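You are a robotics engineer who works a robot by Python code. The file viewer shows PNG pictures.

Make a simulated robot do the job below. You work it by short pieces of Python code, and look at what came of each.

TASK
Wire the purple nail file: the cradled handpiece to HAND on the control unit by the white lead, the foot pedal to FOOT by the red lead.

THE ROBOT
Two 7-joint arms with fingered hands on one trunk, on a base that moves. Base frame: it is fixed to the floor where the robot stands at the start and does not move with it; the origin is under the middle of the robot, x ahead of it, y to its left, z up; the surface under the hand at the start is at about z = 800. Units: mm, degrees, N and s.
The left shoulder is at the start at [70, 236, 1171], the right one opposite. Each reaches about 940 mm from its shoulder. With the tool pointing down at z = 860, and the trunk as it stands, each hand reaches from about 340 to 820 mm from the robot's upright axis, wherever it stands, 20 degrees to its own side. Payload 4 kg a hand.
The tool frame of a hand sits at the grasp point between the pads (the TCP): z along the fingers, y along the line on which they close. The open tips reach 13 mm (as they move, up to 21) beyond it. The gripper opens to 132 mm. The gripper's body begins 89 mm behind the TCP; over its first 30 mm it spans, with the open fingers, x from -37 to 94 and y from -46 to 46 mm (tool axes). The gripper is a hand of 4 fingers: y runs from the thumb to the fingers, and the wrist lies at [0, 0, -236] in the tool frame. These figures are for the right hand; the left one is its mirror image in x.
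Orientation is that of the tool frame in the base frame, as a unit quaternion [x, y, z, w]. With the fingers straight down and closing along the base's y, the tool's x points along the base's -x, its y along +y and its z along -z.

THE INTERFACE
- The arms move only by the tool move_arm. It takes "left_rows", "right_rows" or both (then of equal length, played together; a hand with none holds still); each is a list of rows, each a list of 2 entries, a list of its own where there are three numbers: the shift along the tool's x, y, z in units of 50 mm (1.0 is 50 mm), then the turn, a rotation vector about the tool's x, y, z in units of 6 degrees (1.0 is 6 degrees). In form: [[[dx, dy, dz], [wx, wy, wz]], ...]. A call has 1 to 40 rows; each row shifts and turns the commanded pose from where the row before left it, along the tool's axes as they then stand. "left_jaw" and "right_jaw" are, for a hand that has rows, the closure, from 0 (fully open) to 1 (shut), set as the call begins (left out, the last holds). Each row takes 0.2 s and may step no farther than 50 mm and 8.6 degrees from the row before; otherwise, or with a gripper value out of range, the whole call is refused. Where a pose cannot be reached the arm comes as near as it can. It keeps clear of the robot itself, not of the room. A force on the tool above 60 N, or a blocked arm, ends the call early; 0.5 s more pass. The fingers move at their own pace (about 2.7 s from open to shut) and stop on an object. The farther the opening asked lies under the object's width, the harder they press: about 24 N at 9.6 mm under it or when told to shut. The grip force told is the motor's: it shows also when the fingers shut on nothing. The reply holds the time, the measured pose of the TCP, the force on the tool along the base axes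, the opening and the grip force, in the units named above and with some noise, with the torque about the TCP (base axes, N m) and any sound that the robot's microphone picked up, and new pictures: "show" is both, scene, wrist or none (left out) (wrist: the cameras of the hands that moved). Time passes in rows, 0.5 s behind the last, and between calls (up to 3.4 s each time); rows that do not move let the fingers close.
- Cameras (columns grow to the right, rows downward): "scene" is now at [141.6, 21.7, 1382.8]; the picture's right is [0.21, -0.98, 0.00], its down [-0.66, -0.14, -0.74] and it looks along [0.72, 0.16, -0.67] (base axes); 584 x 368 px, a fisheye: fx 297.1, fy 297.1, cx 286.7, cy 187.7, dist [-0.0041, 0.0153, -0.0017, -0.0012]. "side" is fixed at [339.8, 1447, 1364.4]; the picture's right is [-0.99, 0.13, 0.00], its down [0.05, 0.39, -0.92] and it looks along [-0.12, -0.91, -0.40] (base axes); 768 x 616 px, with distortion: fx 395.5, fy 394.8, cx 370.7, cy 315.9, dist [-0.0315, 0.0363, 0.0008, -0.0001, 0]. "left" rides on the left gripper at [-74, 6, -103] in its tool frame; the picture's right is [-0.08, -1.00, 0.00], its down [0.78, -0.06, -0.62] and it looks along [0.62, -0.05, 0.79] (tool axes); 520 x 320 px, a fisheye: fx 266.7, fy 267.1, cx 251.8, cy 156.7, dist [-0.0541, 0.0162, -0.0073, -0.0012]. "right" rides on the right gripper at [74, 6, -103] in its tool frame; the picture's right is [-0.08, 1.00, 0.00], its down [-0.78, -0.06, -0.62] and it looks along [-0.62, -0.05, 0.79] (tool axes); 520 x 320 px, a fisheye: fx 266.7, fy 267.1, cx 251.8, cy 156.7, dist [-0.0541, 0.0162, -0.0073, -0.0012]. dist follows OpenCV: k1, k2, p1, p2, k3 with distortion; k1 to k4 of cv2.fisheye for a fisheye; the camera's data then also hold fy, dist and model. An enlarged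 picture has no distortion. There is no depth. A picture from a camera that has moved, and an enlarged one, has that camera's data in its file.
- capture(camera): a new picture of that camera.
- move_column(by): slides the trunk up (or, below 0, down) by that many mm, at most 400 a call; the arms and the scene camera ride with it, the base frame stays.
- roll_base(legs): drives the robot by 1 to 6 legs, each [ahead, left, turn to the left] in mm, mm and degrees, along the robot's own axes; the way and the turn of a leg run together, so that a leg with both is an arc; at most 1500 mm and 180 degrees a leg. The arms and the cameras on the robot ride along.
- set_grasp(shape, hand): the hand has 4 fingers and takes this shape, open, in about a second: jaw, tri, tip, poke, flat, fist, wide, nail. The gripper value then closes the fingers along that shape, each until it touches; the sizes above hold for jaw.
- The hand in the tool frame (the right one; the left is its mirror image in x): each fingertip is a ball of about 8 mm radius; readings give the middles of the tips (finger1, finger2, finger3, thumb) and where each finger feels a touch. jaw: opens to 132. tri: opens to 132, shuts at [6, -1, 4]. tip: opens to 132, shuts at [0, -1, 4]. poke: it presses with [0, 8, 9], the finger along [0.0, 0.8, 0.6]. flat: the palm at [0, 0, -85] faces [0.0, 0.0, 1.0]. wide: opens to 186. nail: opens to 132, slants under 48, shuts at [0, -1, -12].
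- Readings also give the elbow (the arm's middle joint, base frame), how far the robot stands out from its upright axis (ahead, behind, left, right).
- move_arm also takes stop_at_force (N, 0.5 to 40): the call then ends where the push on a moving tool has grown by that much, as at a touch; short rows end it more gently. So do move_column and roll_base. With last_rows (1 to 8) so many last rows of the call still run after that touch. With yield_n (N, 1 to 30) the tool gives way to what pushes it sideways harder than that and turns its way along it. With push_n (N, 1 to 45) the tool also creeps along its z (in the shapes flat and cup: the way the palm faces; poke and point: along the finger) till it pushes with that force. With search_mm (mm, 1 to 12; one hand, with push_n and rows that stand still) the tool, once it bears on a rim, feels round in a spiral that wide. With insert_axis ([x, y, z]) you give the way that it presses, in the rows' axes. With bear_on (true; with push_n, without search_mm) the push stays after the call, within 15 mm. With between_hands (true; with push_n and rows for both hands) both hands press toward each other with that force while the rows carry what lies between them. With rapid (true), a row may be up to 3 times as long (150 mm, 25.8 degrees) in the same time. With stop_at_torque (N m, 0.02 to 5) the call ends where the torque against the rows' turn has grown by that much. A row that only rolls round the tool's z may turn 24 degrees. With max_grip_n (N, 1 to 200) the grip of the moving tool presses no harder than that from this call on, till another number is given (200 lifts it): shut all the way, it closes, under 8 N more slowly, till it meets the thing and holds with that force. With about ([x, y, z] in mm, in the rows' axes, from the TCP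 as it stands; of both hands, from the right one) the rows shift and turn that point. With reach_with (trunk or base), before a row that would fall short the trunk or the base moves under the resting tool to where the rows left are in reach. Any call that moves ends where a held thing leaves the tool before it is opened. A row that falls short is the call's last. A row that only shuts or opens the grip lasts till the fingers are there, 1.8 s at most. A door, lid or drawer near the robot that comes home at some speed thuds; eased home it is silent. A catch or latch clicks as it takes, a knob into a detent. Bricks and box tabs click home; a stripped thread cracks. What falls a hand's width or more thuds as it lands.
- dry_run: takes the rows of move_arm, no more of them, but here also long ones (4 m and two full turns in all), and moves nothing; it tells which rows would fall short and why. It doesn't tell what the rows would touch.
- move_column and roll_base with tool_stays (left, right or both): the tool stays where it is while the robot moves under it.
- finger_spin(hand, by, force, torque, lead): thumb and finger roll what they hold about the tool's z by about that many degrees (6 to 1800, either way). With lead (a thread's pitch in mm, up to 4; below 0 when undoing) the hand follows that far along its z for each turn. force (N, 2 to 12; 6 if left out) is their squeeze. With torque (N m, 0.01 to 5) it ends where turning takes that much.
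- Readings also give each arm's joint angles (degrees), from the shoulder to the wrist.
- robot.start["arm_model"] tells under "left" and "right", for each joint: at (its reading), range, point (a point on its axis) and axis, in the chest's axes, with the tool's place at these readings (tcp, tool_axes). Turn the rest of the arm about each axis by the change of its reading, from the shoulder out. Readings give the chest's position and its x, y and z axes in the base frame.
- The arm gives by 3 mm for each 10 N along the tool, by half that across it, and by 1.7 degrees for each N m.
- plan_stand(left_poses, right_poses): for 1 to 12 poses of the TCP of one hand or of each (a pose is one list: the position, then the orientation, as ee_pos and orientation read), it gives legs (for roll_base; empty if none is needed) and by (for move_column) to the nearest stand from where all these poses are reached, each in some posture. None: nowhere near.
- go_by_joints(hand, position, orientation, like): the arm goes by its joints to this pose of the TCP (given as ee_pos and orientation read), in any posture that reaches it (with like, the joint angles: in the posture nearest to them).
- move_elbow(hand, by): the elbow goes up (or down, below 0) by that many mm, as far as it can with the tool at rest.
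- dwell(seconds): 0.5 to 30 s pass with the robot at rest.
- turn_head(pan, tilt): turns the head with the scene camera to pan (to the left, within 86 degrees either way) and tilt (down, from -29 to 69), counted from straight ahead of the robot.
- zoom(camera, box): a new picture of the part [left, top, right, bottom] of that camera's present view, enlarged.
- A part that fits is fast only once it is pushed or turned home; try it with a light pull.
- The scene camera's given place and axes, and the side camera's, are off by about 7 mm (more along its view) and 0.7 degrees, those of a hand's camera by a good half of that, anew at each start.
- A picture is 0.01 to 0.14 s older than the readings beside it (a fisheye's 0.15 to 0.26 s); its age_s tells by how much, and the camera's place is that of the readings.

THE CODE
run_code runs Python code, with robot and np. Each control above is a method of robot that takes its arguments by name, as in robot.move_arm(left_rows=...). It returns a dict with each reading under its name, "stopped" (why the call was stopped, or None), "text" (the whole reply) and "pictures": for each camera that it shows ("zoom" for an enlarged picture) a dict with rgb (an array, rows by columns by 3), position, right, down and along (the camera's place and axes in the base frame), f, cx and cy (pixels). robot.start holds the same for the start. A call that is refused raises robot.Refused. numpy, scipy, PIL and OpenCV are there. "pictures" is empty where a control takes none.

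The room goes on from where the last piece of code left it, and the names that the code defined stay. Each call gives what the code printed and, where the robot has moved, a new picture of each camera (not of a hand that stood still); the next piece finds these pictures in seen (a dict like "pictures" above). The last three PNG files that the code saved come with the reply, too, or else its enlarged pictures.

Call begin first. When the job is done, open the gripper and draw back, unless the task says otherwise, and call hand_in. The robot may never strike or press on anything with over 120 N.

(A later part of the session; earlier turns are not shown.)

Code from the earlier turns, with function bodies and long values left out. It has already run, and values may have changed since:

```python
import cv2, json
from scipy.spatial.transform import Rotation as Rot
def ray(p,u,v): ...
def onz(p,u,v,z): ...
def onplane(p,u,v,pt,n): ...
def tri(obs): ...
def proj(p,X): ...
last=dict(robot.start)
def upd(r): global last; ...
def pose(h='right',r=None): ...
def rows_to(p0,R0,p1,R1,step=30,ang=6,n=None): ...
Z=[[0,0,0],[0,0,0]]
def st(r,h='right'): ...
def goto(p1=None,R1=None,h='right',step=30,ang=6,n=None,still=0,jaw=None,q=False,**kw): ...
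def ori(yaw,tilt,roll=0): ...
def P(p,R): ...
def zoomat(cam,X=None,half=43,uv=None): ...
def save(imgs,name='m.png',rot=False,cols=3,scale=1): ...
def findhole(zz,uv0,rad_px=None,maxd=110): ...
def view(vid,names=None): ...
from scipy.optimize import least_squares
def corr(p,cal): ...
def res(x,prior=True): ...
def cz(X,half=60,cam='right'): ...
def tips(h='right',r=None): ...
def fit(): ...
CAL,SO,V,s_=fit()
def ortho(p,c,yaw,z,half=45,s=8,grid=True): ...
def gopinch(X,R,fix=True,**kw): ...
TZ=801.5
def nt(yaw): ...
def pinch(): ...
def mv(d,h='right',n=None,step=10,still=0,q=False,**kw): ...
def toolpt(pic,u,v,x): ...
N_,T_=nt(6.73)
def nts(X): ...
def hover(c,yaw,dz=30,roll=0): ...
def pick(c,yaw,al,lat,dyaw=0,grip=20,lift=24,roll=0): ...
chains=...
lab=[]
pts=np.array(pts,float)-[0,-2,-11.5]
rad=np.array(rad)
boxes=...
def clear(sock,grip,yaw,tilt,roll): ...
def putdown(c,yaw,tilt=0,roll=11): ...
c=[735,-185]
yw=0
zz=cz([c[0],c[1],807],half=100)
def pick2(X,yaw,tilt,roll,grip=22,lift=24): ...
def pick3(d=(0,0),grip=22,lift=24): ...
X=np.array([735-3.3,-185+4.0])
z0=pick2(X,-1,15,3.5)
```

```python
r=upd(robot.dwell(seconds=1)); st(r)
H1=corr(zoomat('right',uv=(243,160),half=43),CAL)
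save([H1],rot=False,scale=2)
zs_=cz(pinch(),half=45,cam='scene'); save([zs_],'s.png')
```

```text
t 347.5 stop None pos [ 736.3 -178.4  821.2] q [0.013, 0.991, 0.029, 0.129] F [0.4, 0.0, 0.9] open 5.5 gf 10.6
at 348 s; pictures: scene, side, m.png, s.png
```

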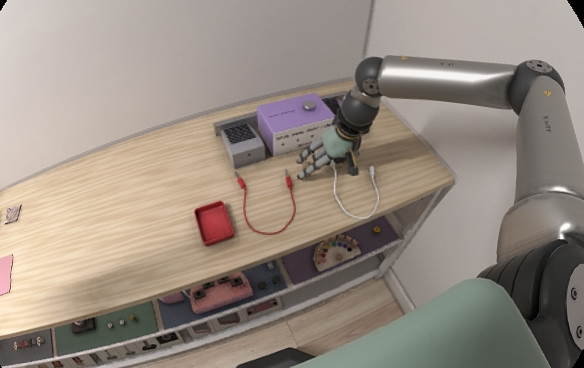

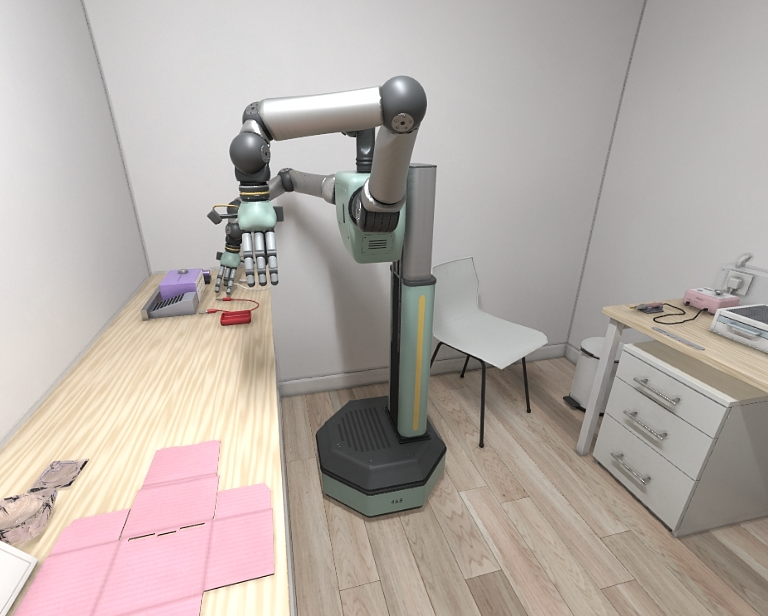

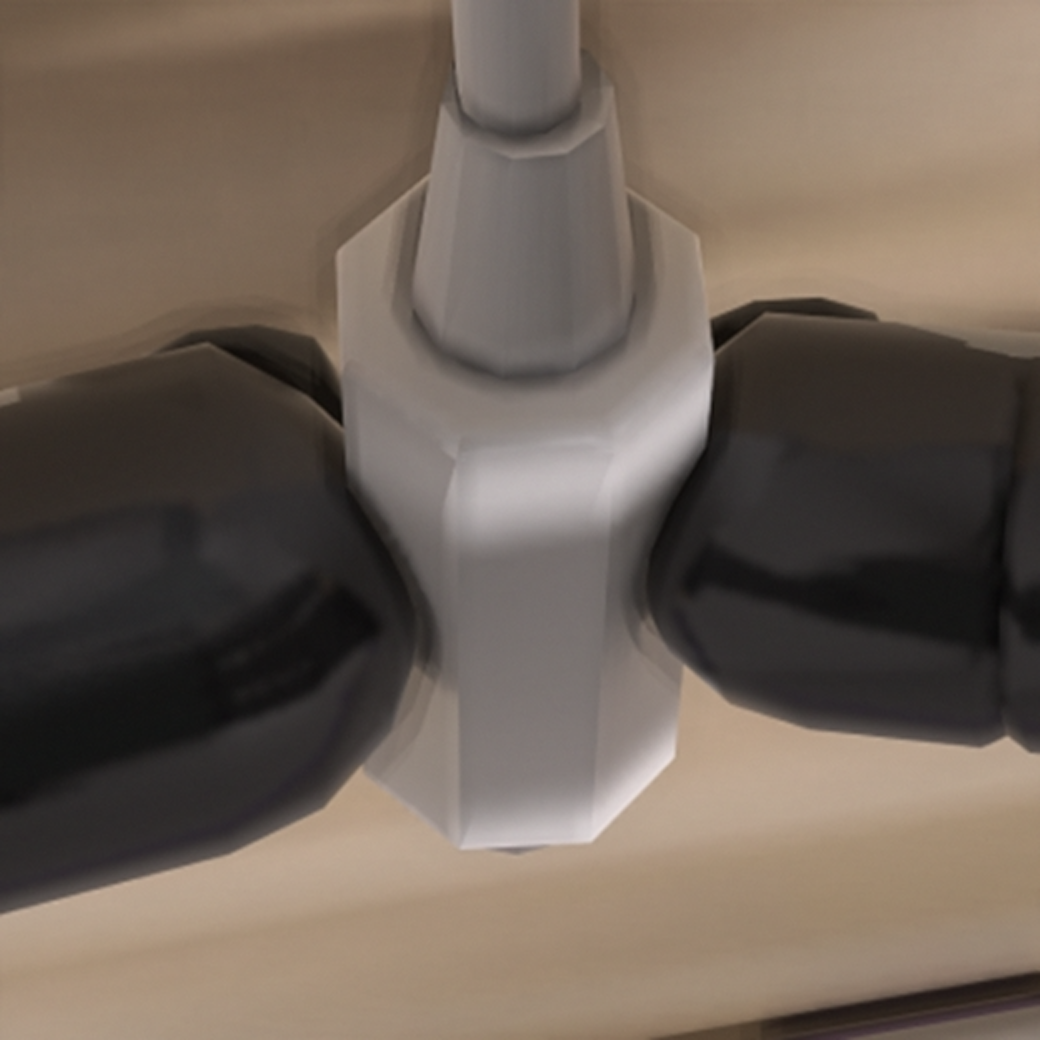

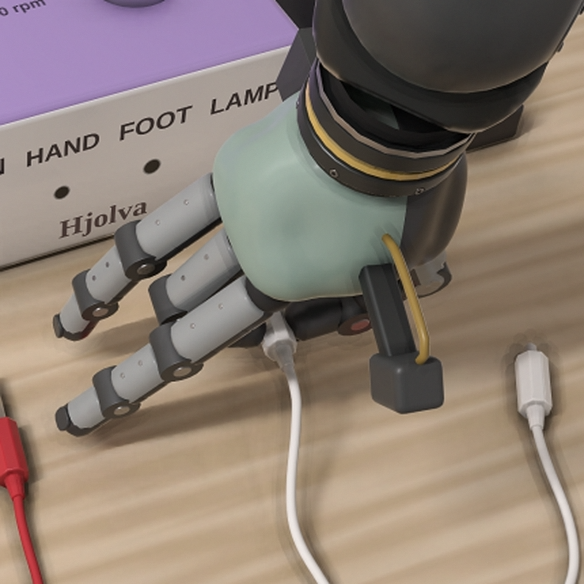

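```python
W2=6.5; Q=W2*np.tan(np.pi/8); LB=27.3
def plug_R(y,p,r): return Rot.from_euler('ZYX',[y,-p,r],degrees=True)   # p>0: pin up
def fitplug(zz,corr_,x0,L=None):
    def f(x):
        R=plug_R(*x[3:6]); out=[]
        for P3,uv in corr_: out+=list(proj(zz,x[:3]+R.apply(P3))-np.array(uv))
        return out
    s=least_squares(f,x0); J=s.jac; sd=np.sqrt(np.diag(np.linalg.inv(J.T@J)))*0.8
    return s.x,np.array(s.fun).reshape(-1,2),sd
def drawplug(zz,x,pinL=9.5,pinR=2.75,sc=2,im=None):
    if im is None: im=cv2.resize(zz['rgb'],None,fx=sc,fy=sc,interpolation=cv2.INTER_CUBIC)
    R=plug_R(*x[3:6]); pr=lambda P3: tuple(np.round((proj(zz,x[:3]+R.apply(P3))+0.5)*sc-0.5).astype(int).tolist())
    oc=[(Q,W2),(W2,Q),(W2,-Q),(Q,-W2),(-Q,-W2),(-W2,-Q),(-W2,Q),(-Q,W2)]
    for i in range(8):
        a_,b_=oc[i],oc[(i+1)%8]
        for X in(0,-LB): cv2.line(im,pr([X,*a_]),pr([X,*b_]),(0,255,0),1)
        cv2.line(im,pr([0,*a_]),pr([-LB,*a_]),(0,255,0),1)
    th=np.linspace(0,2*np.pi,17)
    for a_,b_ in zip(th[:-1],th[1:]): cv2.line(im,pr([pinL,pinR*np.cos(a_),pinR*np.sin(a_)]),pr([pinL,pinR*np.cos(b_),pinR*np.sin(b_)]),(255,255,0),1)
    return im
h2=lambda u,v:((u+0.5)/2-0.5,(v+0.5)/2-0.5)
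cs=[([0,Q,W2],h2(593,841)),([0,-Q,W2],h2(460,849)),([0,W2,Q],h2(675,754)),([-LB,W2,-Q],h2(698,237)),([-LB,W2,Q],h2(713,358)),([-LB,-W2,-Q],h2(337,252)),([-LB,-W2,Q],h2(342,375)),([-LB,-Q,W2],h2(455,458)),([-LB,Q,W2],h2(612,452))]
x,e,sd=fitplug(H1,cs,np.r_[pinch()+[20,-3,0],-8,0,0]); print(x,sd); print(e)
p,R=pose(); print('front in tool',R.inv().apply(x[:3]-p),'axis in tool',R.inv().apply(plug_R(*x[3:6]).apply([1,0,0])), 'pinch in plug',plug_R(*x[3:6]).inv().apply(p+R.apply([0,-2,-11.5])-x[:3]))
save([drawplug(H1,x)])
```

```text
[ 749.79 -184.72  829.72   -7.64   -2.32   -0.19] [0.27 0.05 0.17 0.1  0.16 0.23]
[[-0.58 -0.37]
 [ 0.5  -0.77]
 [ 0.22  0.73]
 [ 0.42  0.97]
 [ 0.27 -0.16]
 [-0.82  0.8 ]
 [-1.08 -0.58]
 [ 0.3  -0.01]
 [ 0.76 -0.6 ]]
front in tool [-15.42  -5.54  -5.11] axis in tool [-0.95 -0.12  0.29] pinch in plug [-16.91   1.47   1.78]
at 348 s; pictures: m.png
```

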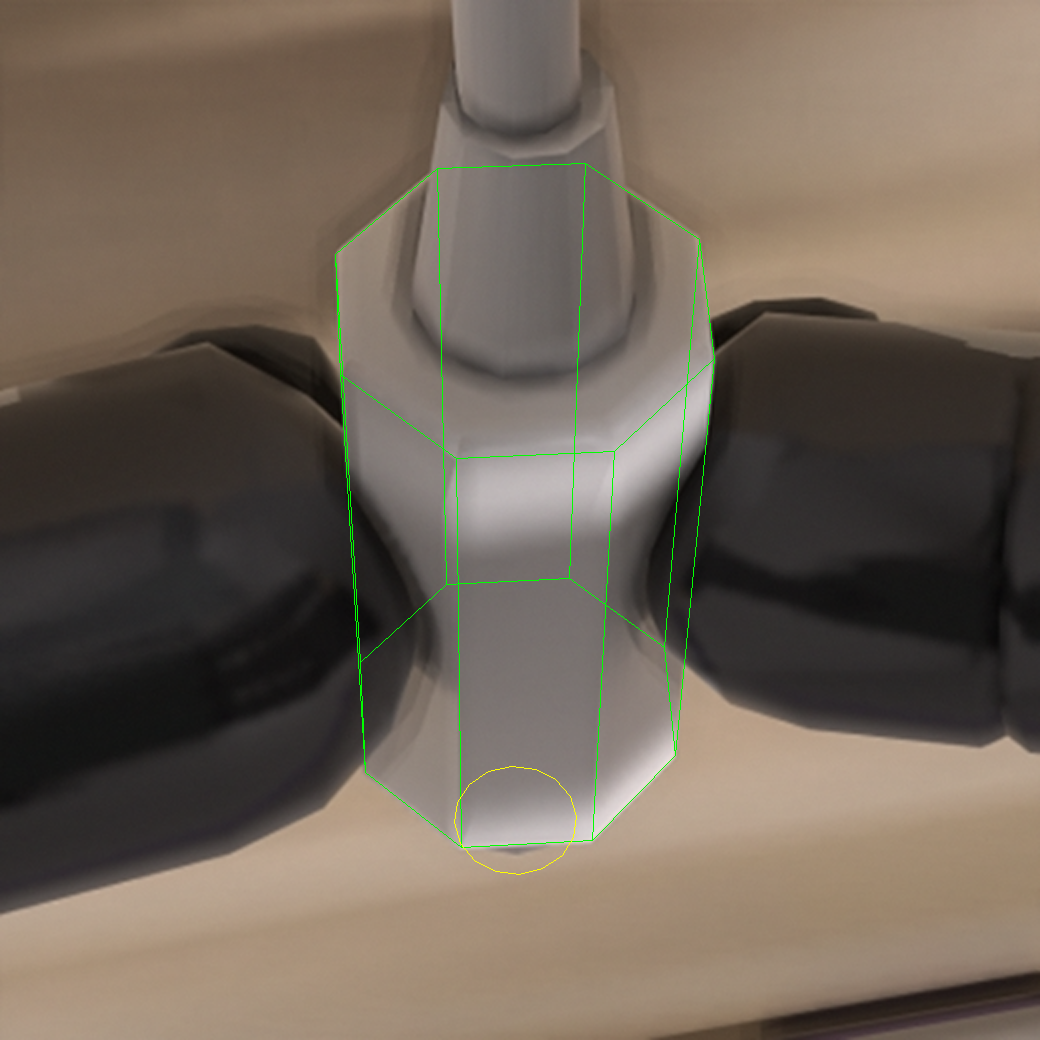

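```python
def setheld(x):
    global HP,HR
    p,R=pose(); HP=R.inv().apply(x[:3]-p); HR=R.inv()*plug_R(*x[3:6])
def held():
    p,R=pose(); return p+R.apply(HP),R*HR
def heldx():
    p,R=held(); e=R.as_euler('ZYX',degrees=True); return np.r_[p,e[0],-e[1],e[2]]
def toolfor(front,y,pt,ro):
    R=plug_R(y,pt,ro)*HR.inv(); return np.array(front)-R.apply(HP),R
def clear2(p,R,verbose=False):
    X=p+R.apply(pts+[0,-2,-11.5]); X=np.c_[X@N_,X@T_,X[:,2]]; out=[]
    for n,(lo,hi) in boxes.items():
        d=np.linalg.norm(np.maximum(0,np.maximum(np.array(lo)-X,X-np.array(hi))),axis=1)-rad
        for k in chains:
            m=np.array(lab)==k; out.append((round(float(d[m].min()),1),n,k))
    return sorted(out)[:4]
setheld(x)
for ro in [0,20,30,40,45,50,55]:
    print(ro,clear2(*toolfor(SO['HAND'],6.73,0,ro)),'|',clear2(*toolfor(SO['HAND'],8.7,1,ro))[0])
p0,R0=pose()
p1,R1=toolfor(SO['HAND']-35*N_+[0,0,10],6.73,0,48); p2,_=toolfor(SO['HAND'],6.73,0,48)
print(p1,p2,'wrist',p2+R1.apply([0,0,-236]))
print(robot.dry_run(right_rows=rows_to(p0,R0,p1,R1)+rows_to(p1,R1,p2,R1))['text'])
```

```text
0 [(-6.3, 'unit', 'f3'), (3.5, 'pedal', 'f3'), (4.2, 'unit', 'th'), (9.5, 'unit', 'mid')] | (-3.7, 'unit', 'f3')
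20 [(-7.5, 'unit', 'f3'), (4.2, 'unit', 'th'), (9.5, 'unit', 'mid'), (10.5, 'pedal', 'f3')] | (-4.6, 'unit', 'f3')
30 [(-8.1, 'unit', 'f3'), (4.2, 'unit', 'th'), (9.5, 'unit', 'mid'), (14.8, 'unit', 'palm')] | (-5.0, 'unit', 'f3')
40 [(-4.1, 'unit', 'f3'), (4.2, 'unit', 'th'), (7.6, 'unit', 'palm'), (9.5, 'unit', 'mid')] | (-3.1, 'unit', 'f3')
45 [(1.4, 'unit', 'f3'), (4.2, 'unit', 'th'), (5.3, 'unit', 'palm'), (9.5, 'unit', 'mid')] | (1.8, 'unit', 'f3')
50 [(4.2, 'unit', 'th'), (4.6, 'unit', 'palm'), (6.3, 'unit', 'f3'), (8.7, 'table', 'th')] | (2.2, 'unit', 'palm')
55 [(2.0, 'unit', 'box'), (3.6, 'table', 'th'), (4.2, 'unit', 'th'), (4.6, 'unit', 'palm')] | (1.9, 'unit', 'box')
[ 776.24 -113.45  848.06] [ 811.   -109.35  838.06] wrist [ 765.29 -297.67  972.76]
every row is in reach
right fingertips at the last pose, as now bent (base frame): [[772.0, -57.0, 902.0], [807.0, -112.0, 853.0], [820.0, -62.0, 903.0], [811.0, -130.0, 835.0]]
at 348 s; pictures: scene, side
```

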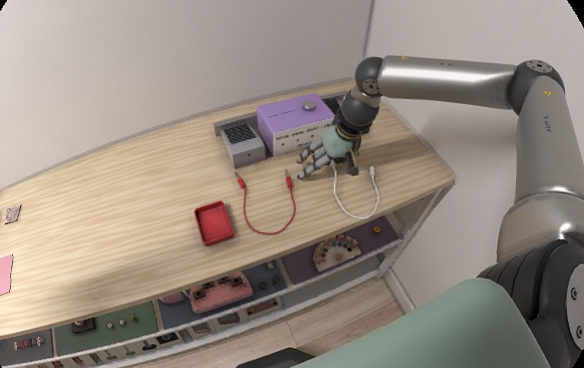

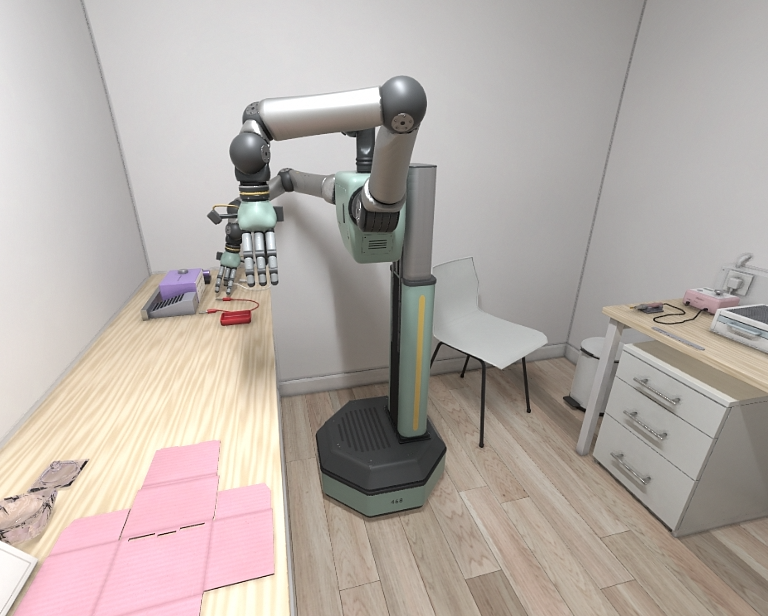

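```python
def goplug(front,y,pt,ro,**kw):
    p,R=toolfor(front,y,pt,ro); return goto(p,R,**kw)
for ro in [0,18,35,50]:
    r=goplug(SO['HAND']-45*N_+[0,0,4],6.73,0,ro,step=6,ang=3,still=1)
    print(last['right_joint angles'],last['right_elbow'],last['stands out'])
    if last['right_elbow'][1]<-440 or r['stopped']: break
upd(robot.dwell(seconds=1))
H2=corr(zoomat('right',uv=(243,185),half=70),CAL)
save([drawplug(H2,heldx())[::-1,::-1]])
za=cz(SO['HAND']-20*N_,half=45,cam='scene'); zb=cz(SO['HAND']-20*N_,half=64,cam='side'); save([za,zb],'s.png')
```

```text
t 350.5 stop None pos [ 766.3 -120.5  837.5] q [-0.112, 0.982, 0.045, 0.148] F [0.1, 0.2, -0.6] open 6.1 gf 9.6
[102.7, 49.5, -119.5, 98.0, -53.9, -3.4, 40.2] [487.9, -346.1, 1235.2] [635.0, 288.0, 570.0, 564.0]
t 352.3 stop None pos [ 767.8 -118.3  836.6] q [-0.084, 0.966, 0.202, 0.138] F [0.7, 0.2, -0.1] open 6.1 gf 10.4
[97.3, 57.8, -115.6, 93.5, -43.3, 11.6, 34.2] [457.3, -381.9, 1209.5] [637.0, 288.0, 569.0, 593.0]
t 354.0 stop None pos [ 765.8 -115.9  838.5] q [-0.061, 0.928, 0.34, 0.14] F [0.3, 0.1, 0.6] open 6.1 gf 9.9
[89.6, 62.8, -111.7, 88.6, -32.0, 26.3, 32.6] [434.1, -399.0, 1182.7] [636.0, 288.0, 569.0, 605.0]
t 355.7 stop None pos [ 766.5 -114.5  844.1] q [-0.04, 0.877, 0.462, 0.127] F [-0.7, -1.5, -1.0] open 6.2 gf 9.6
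[80.1, 63.2, -106.9, 80.7, -21.3, 42.3, 35.3] [428.8, -400.7, 1152.8] [637.0, 288.0, 569.0, 603.0]
at 357 s; pictures: scene, right, side, m.png, s.png
```

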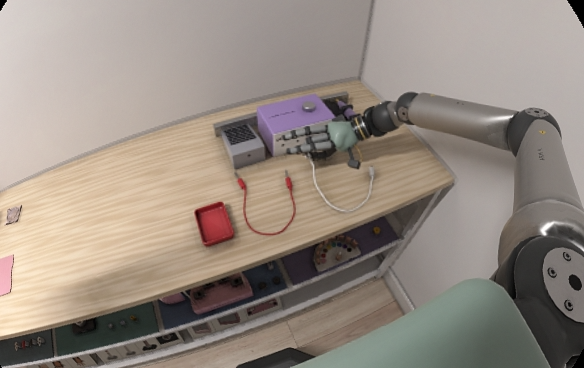

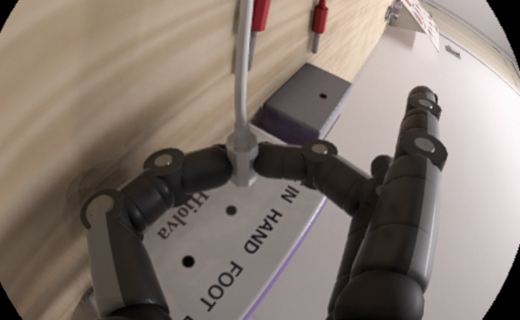

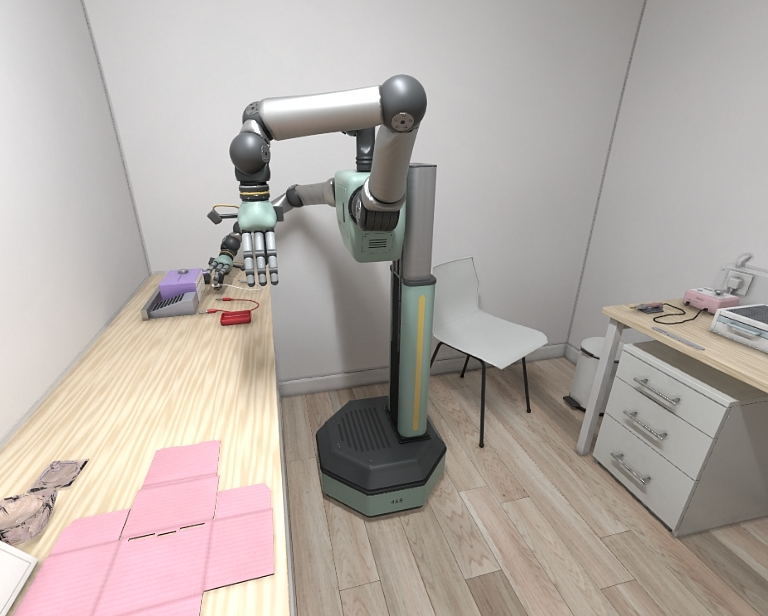

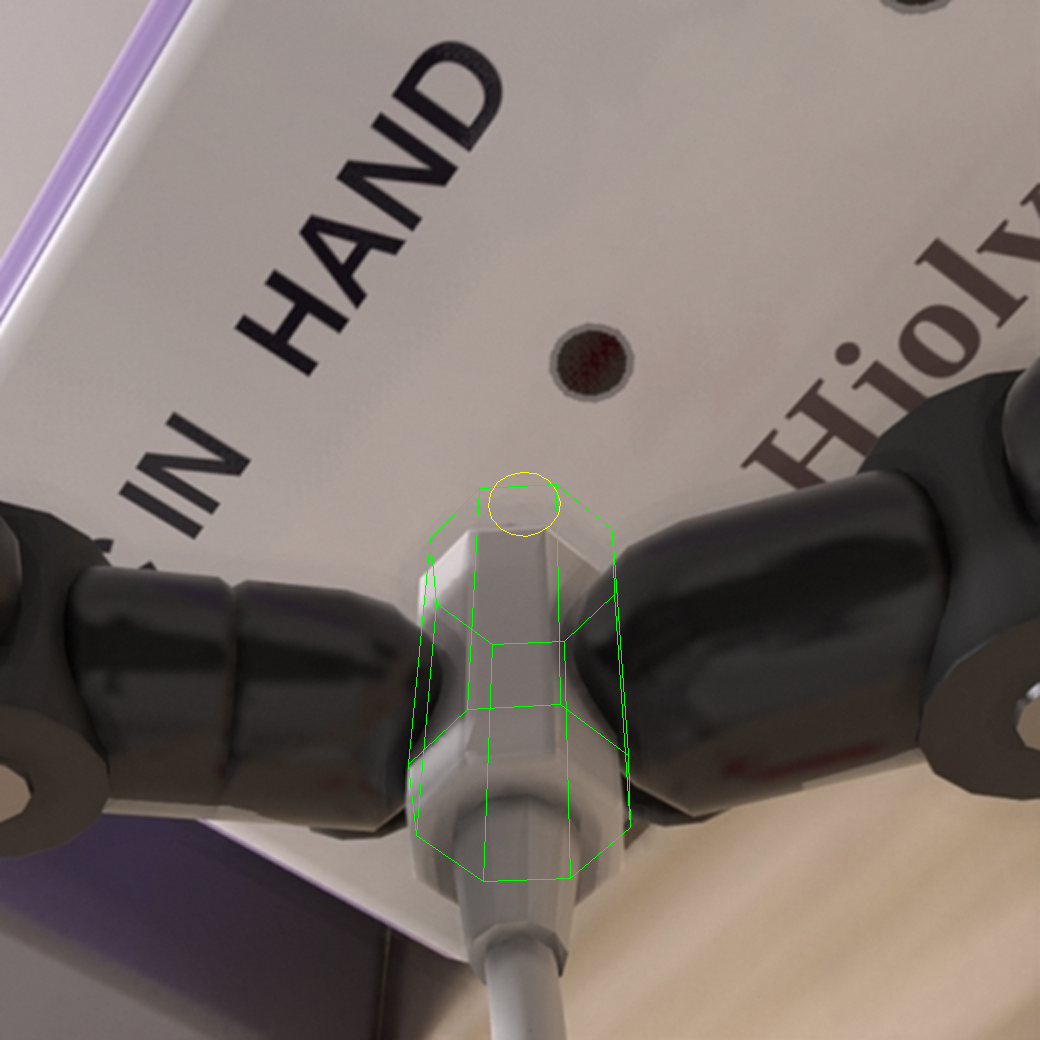

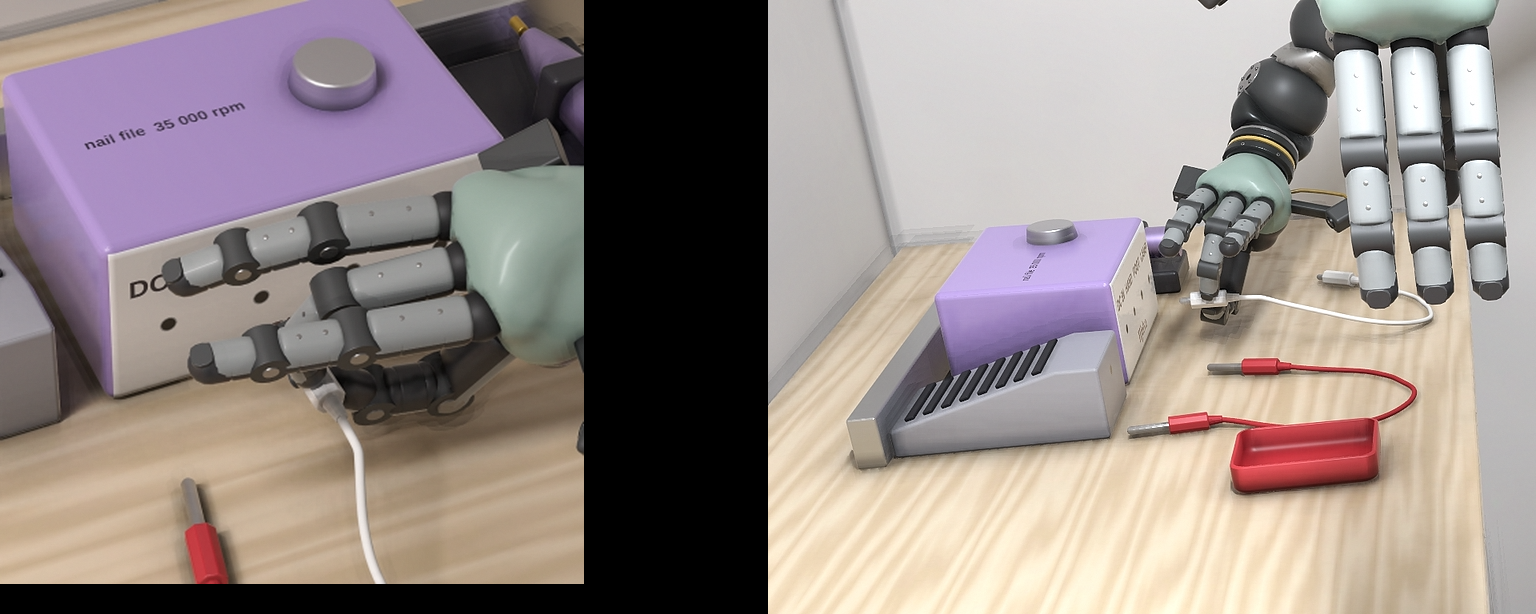

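```python
r=upd(robot.dwell(seconds=0.5)); st(r)
H3=corr(zoomat('right',uv=(243,160),half=43),CAL)
p,R=pose()
for n,hh in (('H2',H2),('H3',H3)):
    print(n,R.inv().apply(hh['position']-p),R.inv().apply(hh['along']),hh['f'],hh['cx'],hh['cy'])
print(H1['f'],H1['cx'],H1['cy'])
save([drawplug(H3,heldx())])
```

```text
t 357.2 stop None pos [ 766.6 -114.6  844.1] q [-0.039, 0.877, 0.462, 0.127] F [0.2, 0.0, 0.7] open 6.2 gf 9.5
H2 [  74.16    7.3  -100.97] [-0.61 -0.05  0.79] 910.1 294.4 150.6
H3 [  74.13    7.38 -101.02] [-0.61 -0.05  0.79] 1574.1 314.0 239.3
1574.1 314.0 239.3
at 357 s; pictures: scene, side, m.png
```

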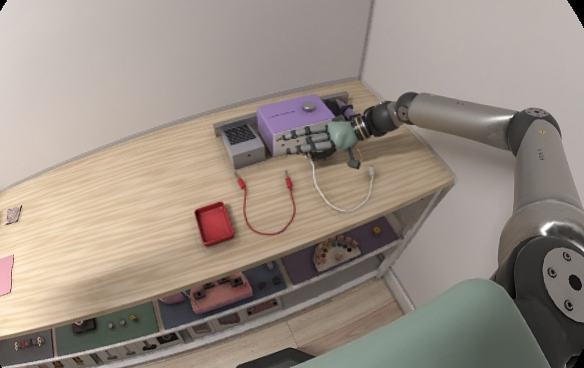

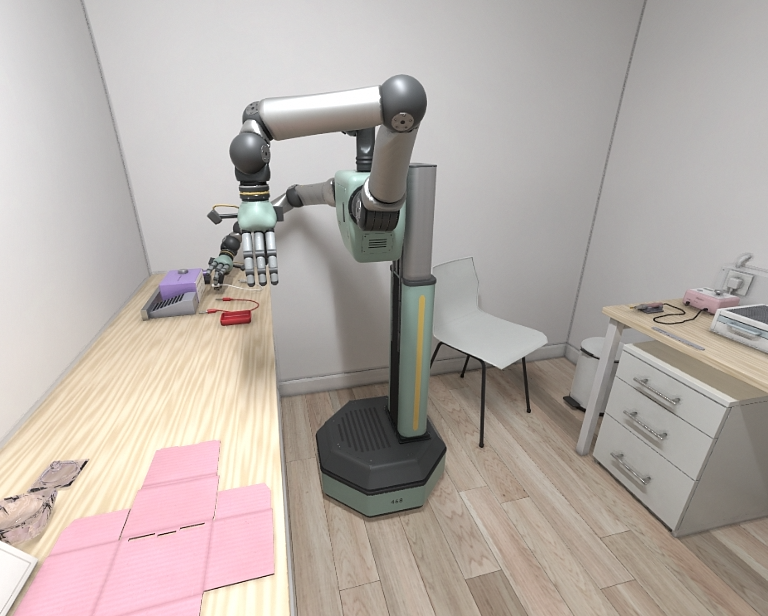

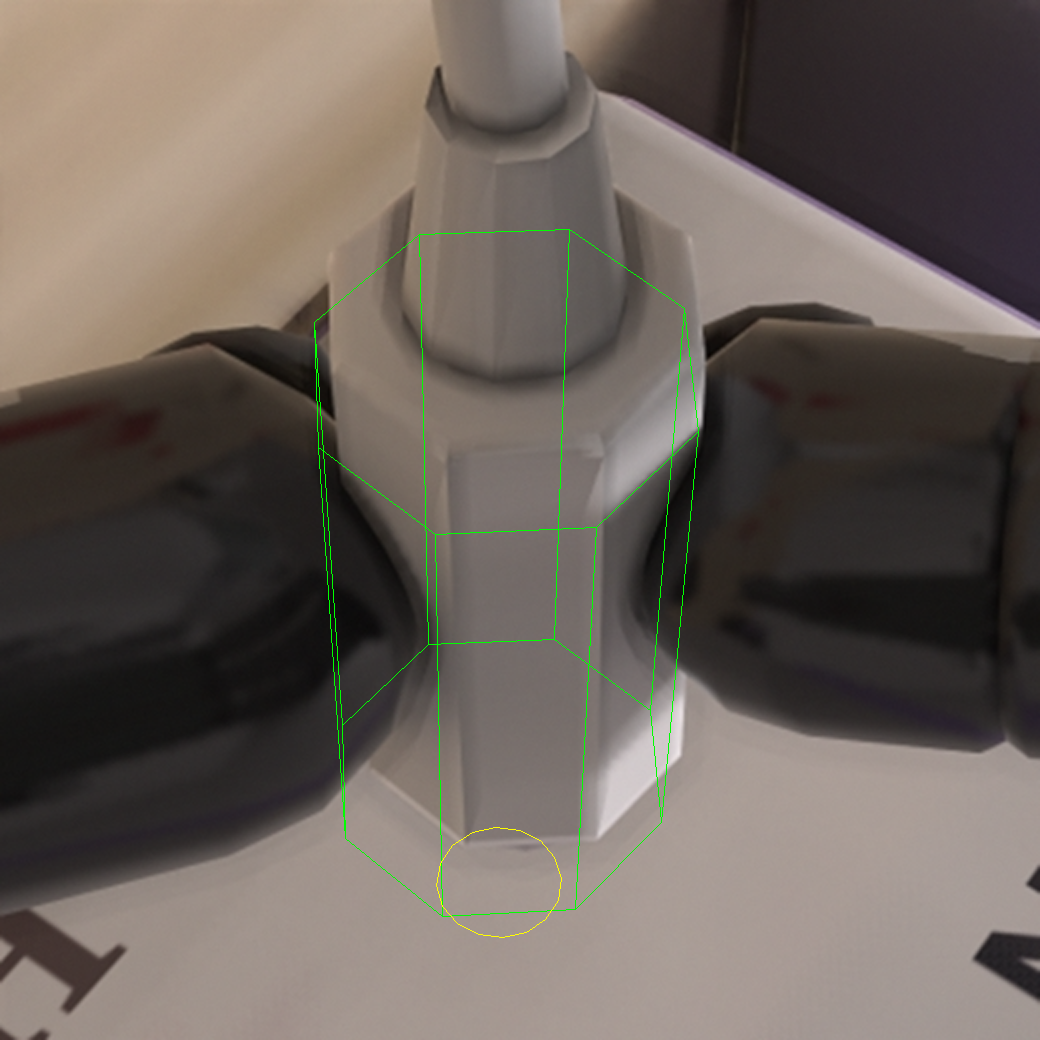

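```python
def camR(zz): 
    M=np.array([zz['right'],zz['down'],zz['along']]).T
    return Rot.from_matrix(M)
def setheld(x,zz):
    global HPc,HRc
    Rc=camR(zz); HPc=Rc.inv().apply(x[:3]-zz['position']); HRc=Rc.inv()*plug_R(*x[3:6])
def heldx(zz,lam=1.0):
    Rc=camR(zz); R=Rc*HRc; e=R.as_euler('ZYX',degrees=True)
    return np.r_[zz['position']+Rc.apply(HPc*lam),e[0],-e[1],e[2]]
cs=[([0,Q,W2],h2(598,837)),([0,-Q,W2],h2(466,842)),([0,W2,Q],h2(681,753)),([0,-W2,Q],h2(370,768)),([-LB,W2,-Q],h2(691,237)),([-LB,W2,Q],h2(705,360)),([-LB,-W2,-Q],h2(329,256)),([-LB,-W2,Q],h2(333,378)),([-LB,-Q,W2],h2(446,460)),([-LB,Q,W2],h2(603,452))]
x,e,sd=fitplug(H3,cs,np.r_[SO['HAND']-45*N_,7,0,50]); print(x,sd,np.abs(e).max()); setheld(x,H3)
def holes(keys,ref,half=43):
    # shift of the known socket pattern that fits this camera view
    obs=[];ims=[]
    for k in keys:
        zz=cz(SO[k]+DS,half=half); dep=(SO[k]-zz['position'])@zz['along']
        h_=findhole(zz,proj(zz,SO[k]+DS),rad_px=zz['f']*3.3/dep,maxd=120)
        im=zz['rgb'].copy()
        if h_: obs.append((k,zz,h_)); cv2.circle(im,(int(h_[1]),int(h_[2])),int(h_[3]*1.5),(0,255,0),1)
        ims.append(im)
    def f(d):
        out=[]
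        for k,zz,h_ in obs:
            o,r_=ray(zz,h_[1],h_[2]); X=SO[k]+d; out+=list(((X-o)-r_*((X-o)@r_))/(0.05 if k==ref else 0.2))
        return out+list((d-DS)/3)
    s=least_squares(f,DS.copy())
    return s.x,[o[0] for o in obs],ims
DS=np.zeros(3)
d,ks,ims=holes(['HAND','FOOT','pedal'],'HAND'); print(ks,d,nts(d))
DS=d
print('plug-hole (n,t,z)',nts(x[:3]-SO['HAND']-DS))
ZS=cz(SO['HAND']-25*N_,half=32,cam='side')
save(ims); save([ZS],'s.png',scale=1.5)
```

```text
[ 781.46 -119.27  845.11    8.05    0.67   50.57] [0.25 0.16 0.09 0.13 0.11 0.21] 1.0914764102192152
['HAND', 'FOOT', 'pedal'] [ 0.27 -0.16 -1.78] [ 0.25 -0.19 -1.78]
plug-hole (n,t,z) [-44.6    3.55   6.09]
at 357 s; pictures: m.png, s.png
```

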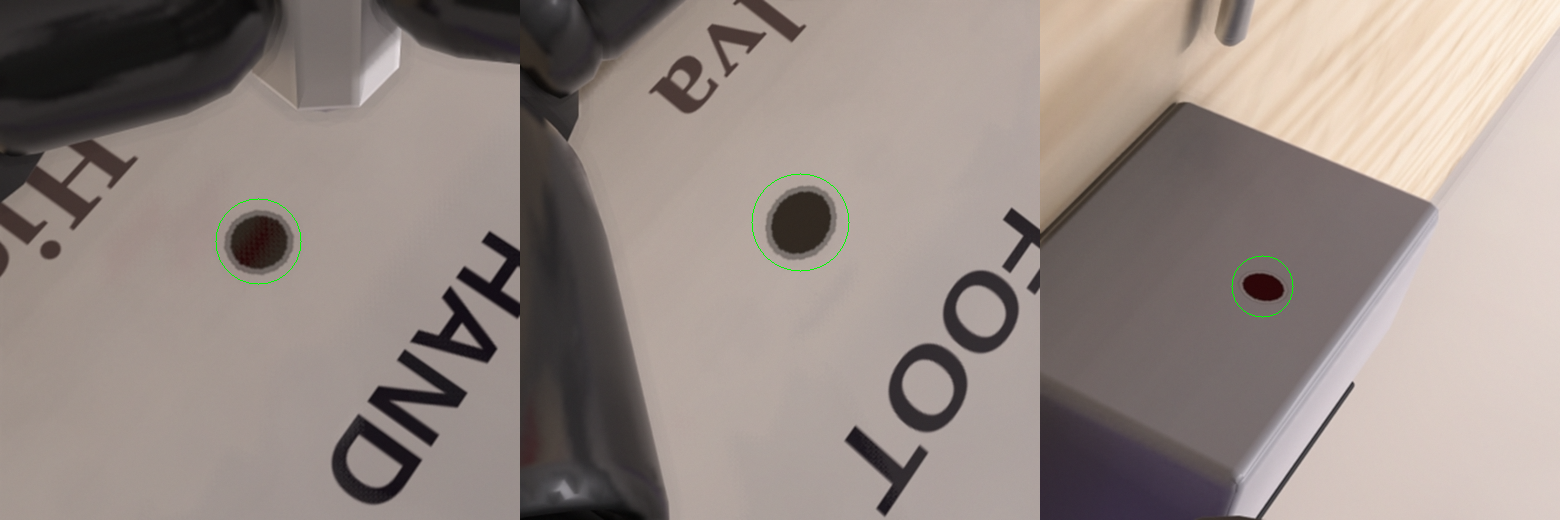

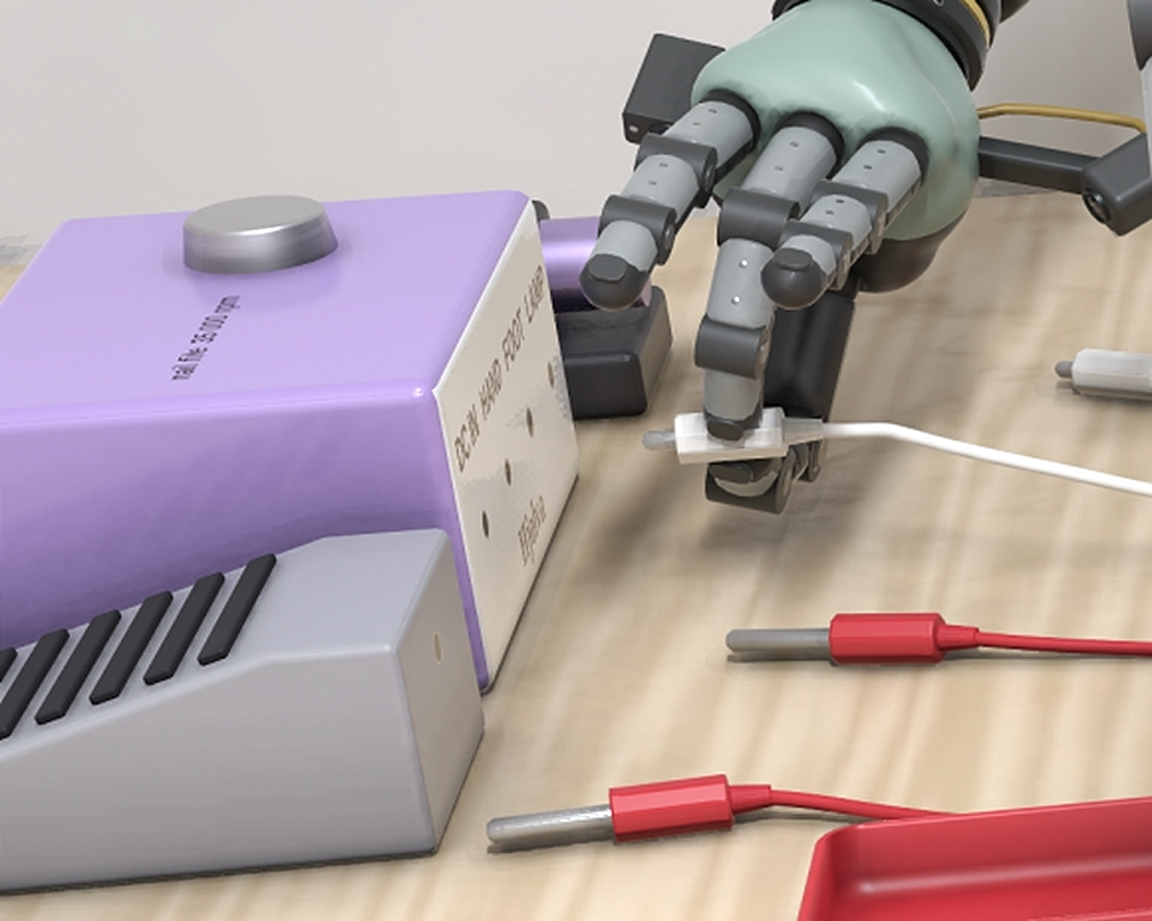

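```python
def crop(zz,uv,hw,hh,sc):
    u0=int(round(uv[0]-hw)); v0=int(round(uv[1]-hh))
    q=dict(zz); M=np.array([[sc,0,-u0*sc+(sc-1)/2],[0,sc,-v0*sc+(sc-1)/2]],float)
    q['rgb']=cv2.warpAffine(zz['rgb'],M,(2*hw*sc,2*hh*sc),flags=cv2.INTER_CUBIC)
    q['f']=zz['f']*sc; q['cx']=zz['cx']*sc+M[0,2]; q['cy']=zz['cy']*sc+M[1,2]
    return q
def darkcent(zz,uv,hw=5,hh=13):
    g=zz['rgb'].astype(float).mean(2); u,v=uv
    for i in range(3):
        u0,v0=int(round(u)),int(round(v)); w=g[v0-hh:v0+hh+1,u0-hw:u0+hw+1]
        m=np.maximum(0,np.percentile(w,80)-w-20); yy,xx=np.mgrid[-hh:hh+1,-hw:hw+1]
        u=u0+(m*xx).sum()/m.sum(); v=v0+(m*yy).sum()/m.sum()
    return np.array([u,v])
uvh=darkcent(ZS,(507/1.5,470/1.5)); print(uvh,proj(ZS,SO['HAND']+DS))
def anchored(zz,X,uv):
    q=dict(zz); d=np.array(uv)-proj(zz,X); q['cx']+=d[0]; q['cy']+=d[1]; return q
q=anchored(ZS,SO['HAND']+DS,uvh)
SIDEB=(uvh-proj(ZS,SO['HAND']+DS))/ZS['f']
for k in ['DC','FOOT','LAMP','pedal']: print(k,proj(q,SO[k]+DS),darkcent(ZS,proj(q,SO[k]+DS)))
cq=crop(q,proj(q,SO['HAND']-38*N_),130,50,5)
save([cq['rgb'],drawplug(cq,heldx(H3),sc=1)],cols=1)
```

```text
[338.31 314.86] [326.29 320.12]
DC [323.32 349.37] [323.23 349.31]
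FOOT [353.06 281.91] [352.76 280.43]
LAMP [366.97 250.58] [367.7  249.69]
pedal [291.84 430.21] [290.93 430.17]
at 357 s; pictures: m.png
```

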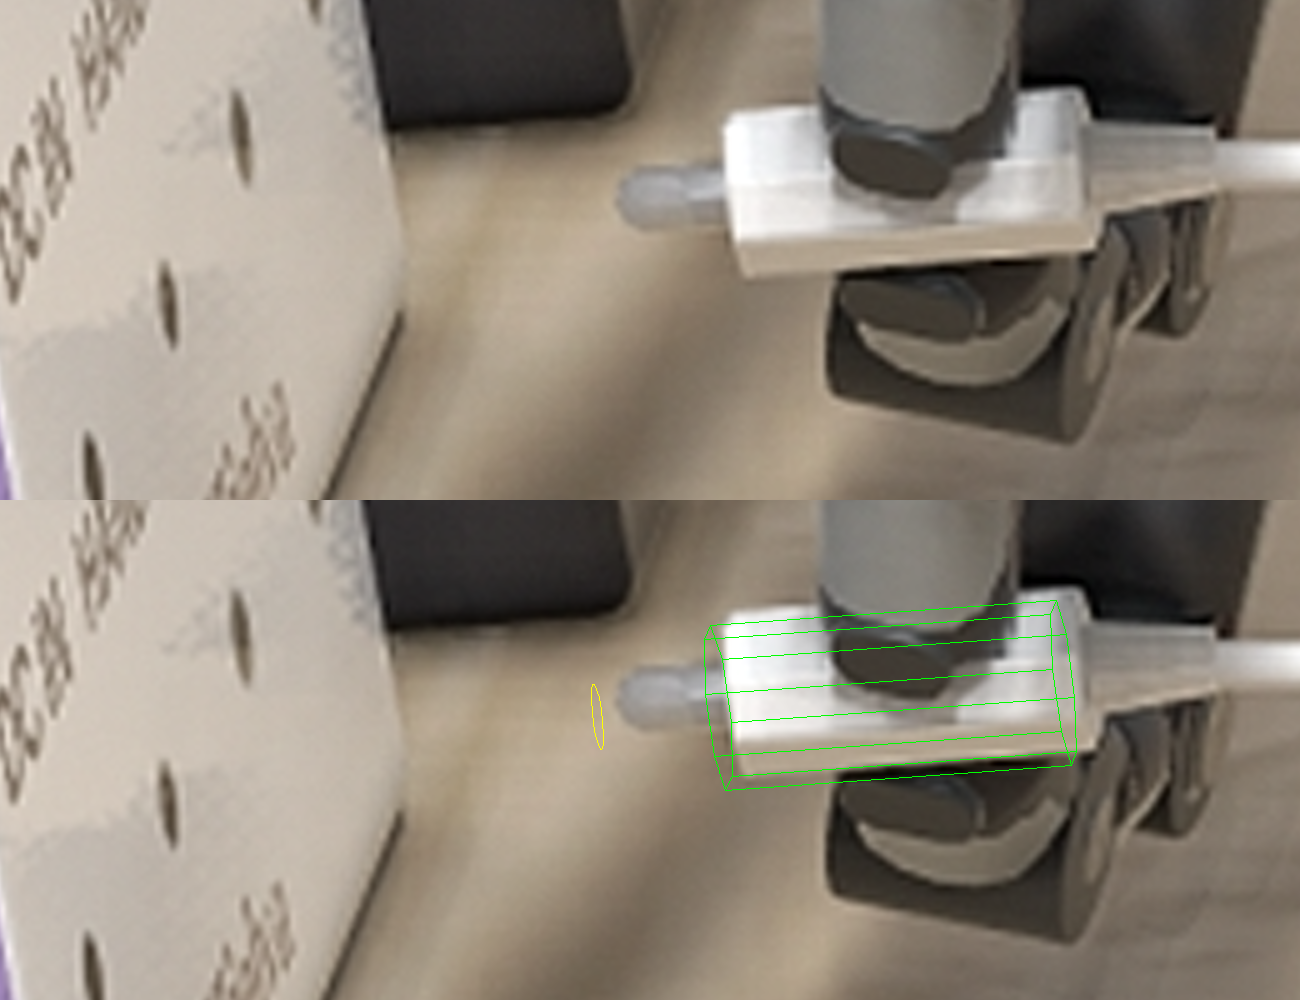

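```python
LAM=0.983
def moveplug(x,front,y,pt,ro,**kw):
    p,R=pose(); dR=plug_R(y,pt,ro)*plug_R(*x[3:6]).inv()
    return goto(np.array(front)+dR.apply(p-x[:3]),dR*R,**kw)
def sideview(sock,xs,off=18,hw=110,hh=45,sc=6):
    ZS=cz(SO[sock]-25*N_,half=32,cam='side')
    uv0=proj(ZS,SO[sock]+DS)+SIDEB*ZS['f']
    refs=[k for k in ['DC','HAND','FOOT','LAMP','pedal'] if k in SIDEREF]
    ds=np.array([darkcent(ZS,proj(ZS,SO[k]+DS)+SIDEB*ZS['f'])-proj(ZS,SO[k]+DS) for k in refs]); 
    print('side refs',refs,ds.round(1).tolist())
    q=anchored(ZS,SO[sock]+DS,proj(ZS,SO[sock]+DS)+np.median(ds,0))
    cq=crop(q,proj(q,SO[sock]-off*N_),hw,hh,sc)
    im=drawplug(cq,xs,sc=1,pinL=PINL,pinR=PINR)
    a_=proj(cq,SO[sock]+DS); b_=proj(cq,SO[sock]+DS-60*N_)
    cv2.line(im,tuple(a_.astype(int).tolist()),tuple(b_.astype(int).tolist()),(255,0,0),1)
    save([cq['rgb'],im],'s.png',cols=1); return cq
SIDEREF=['DC','HAND']; PINL,PINR=9.5,2.75
x=heldx(H3,LAM)
r=moveplug(x,SO['HAND']+DS-17*N_,6.73,0,50,step=3,ang=1,stop_at_force=3)
upd(robot.dwell(seconds=1.2))
DS,ks,ims=holes(['HAND','FOOT','pedal'],'HAND'); print(ks,DS)
H4=corr(zoomat('right',uv=(243,165),half=43),CAL)
x=heldx(H4,LAM); print(x,'plug-hole',nts(x[:3]-SO['HAND']-DS))
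save([drawplug(H4,heldx(H4))])
cq=sideview('HAND',x)
```

```text
t 359.7 stop None pos [ 796.9 -111.1  836. ] q [-0.028, 0.882, 0.453, 0.129] F [-0.6, 0.4, 0.3] open 6.2 gf 10.0
['HAND', 'FOOT', 'pedal'] [ 2.39  0.23 -1.31]
[ 810.97 -118.37  839.42    6.66    0.02   49.87] plug-hole [-17.33   0.85  -0.06]
side refs ['DC', 'HAND'] [[17.8, -4.8], [18.0, -5.4]]
at 361 s; pictures: scene, right, side, m.png, s.png
```

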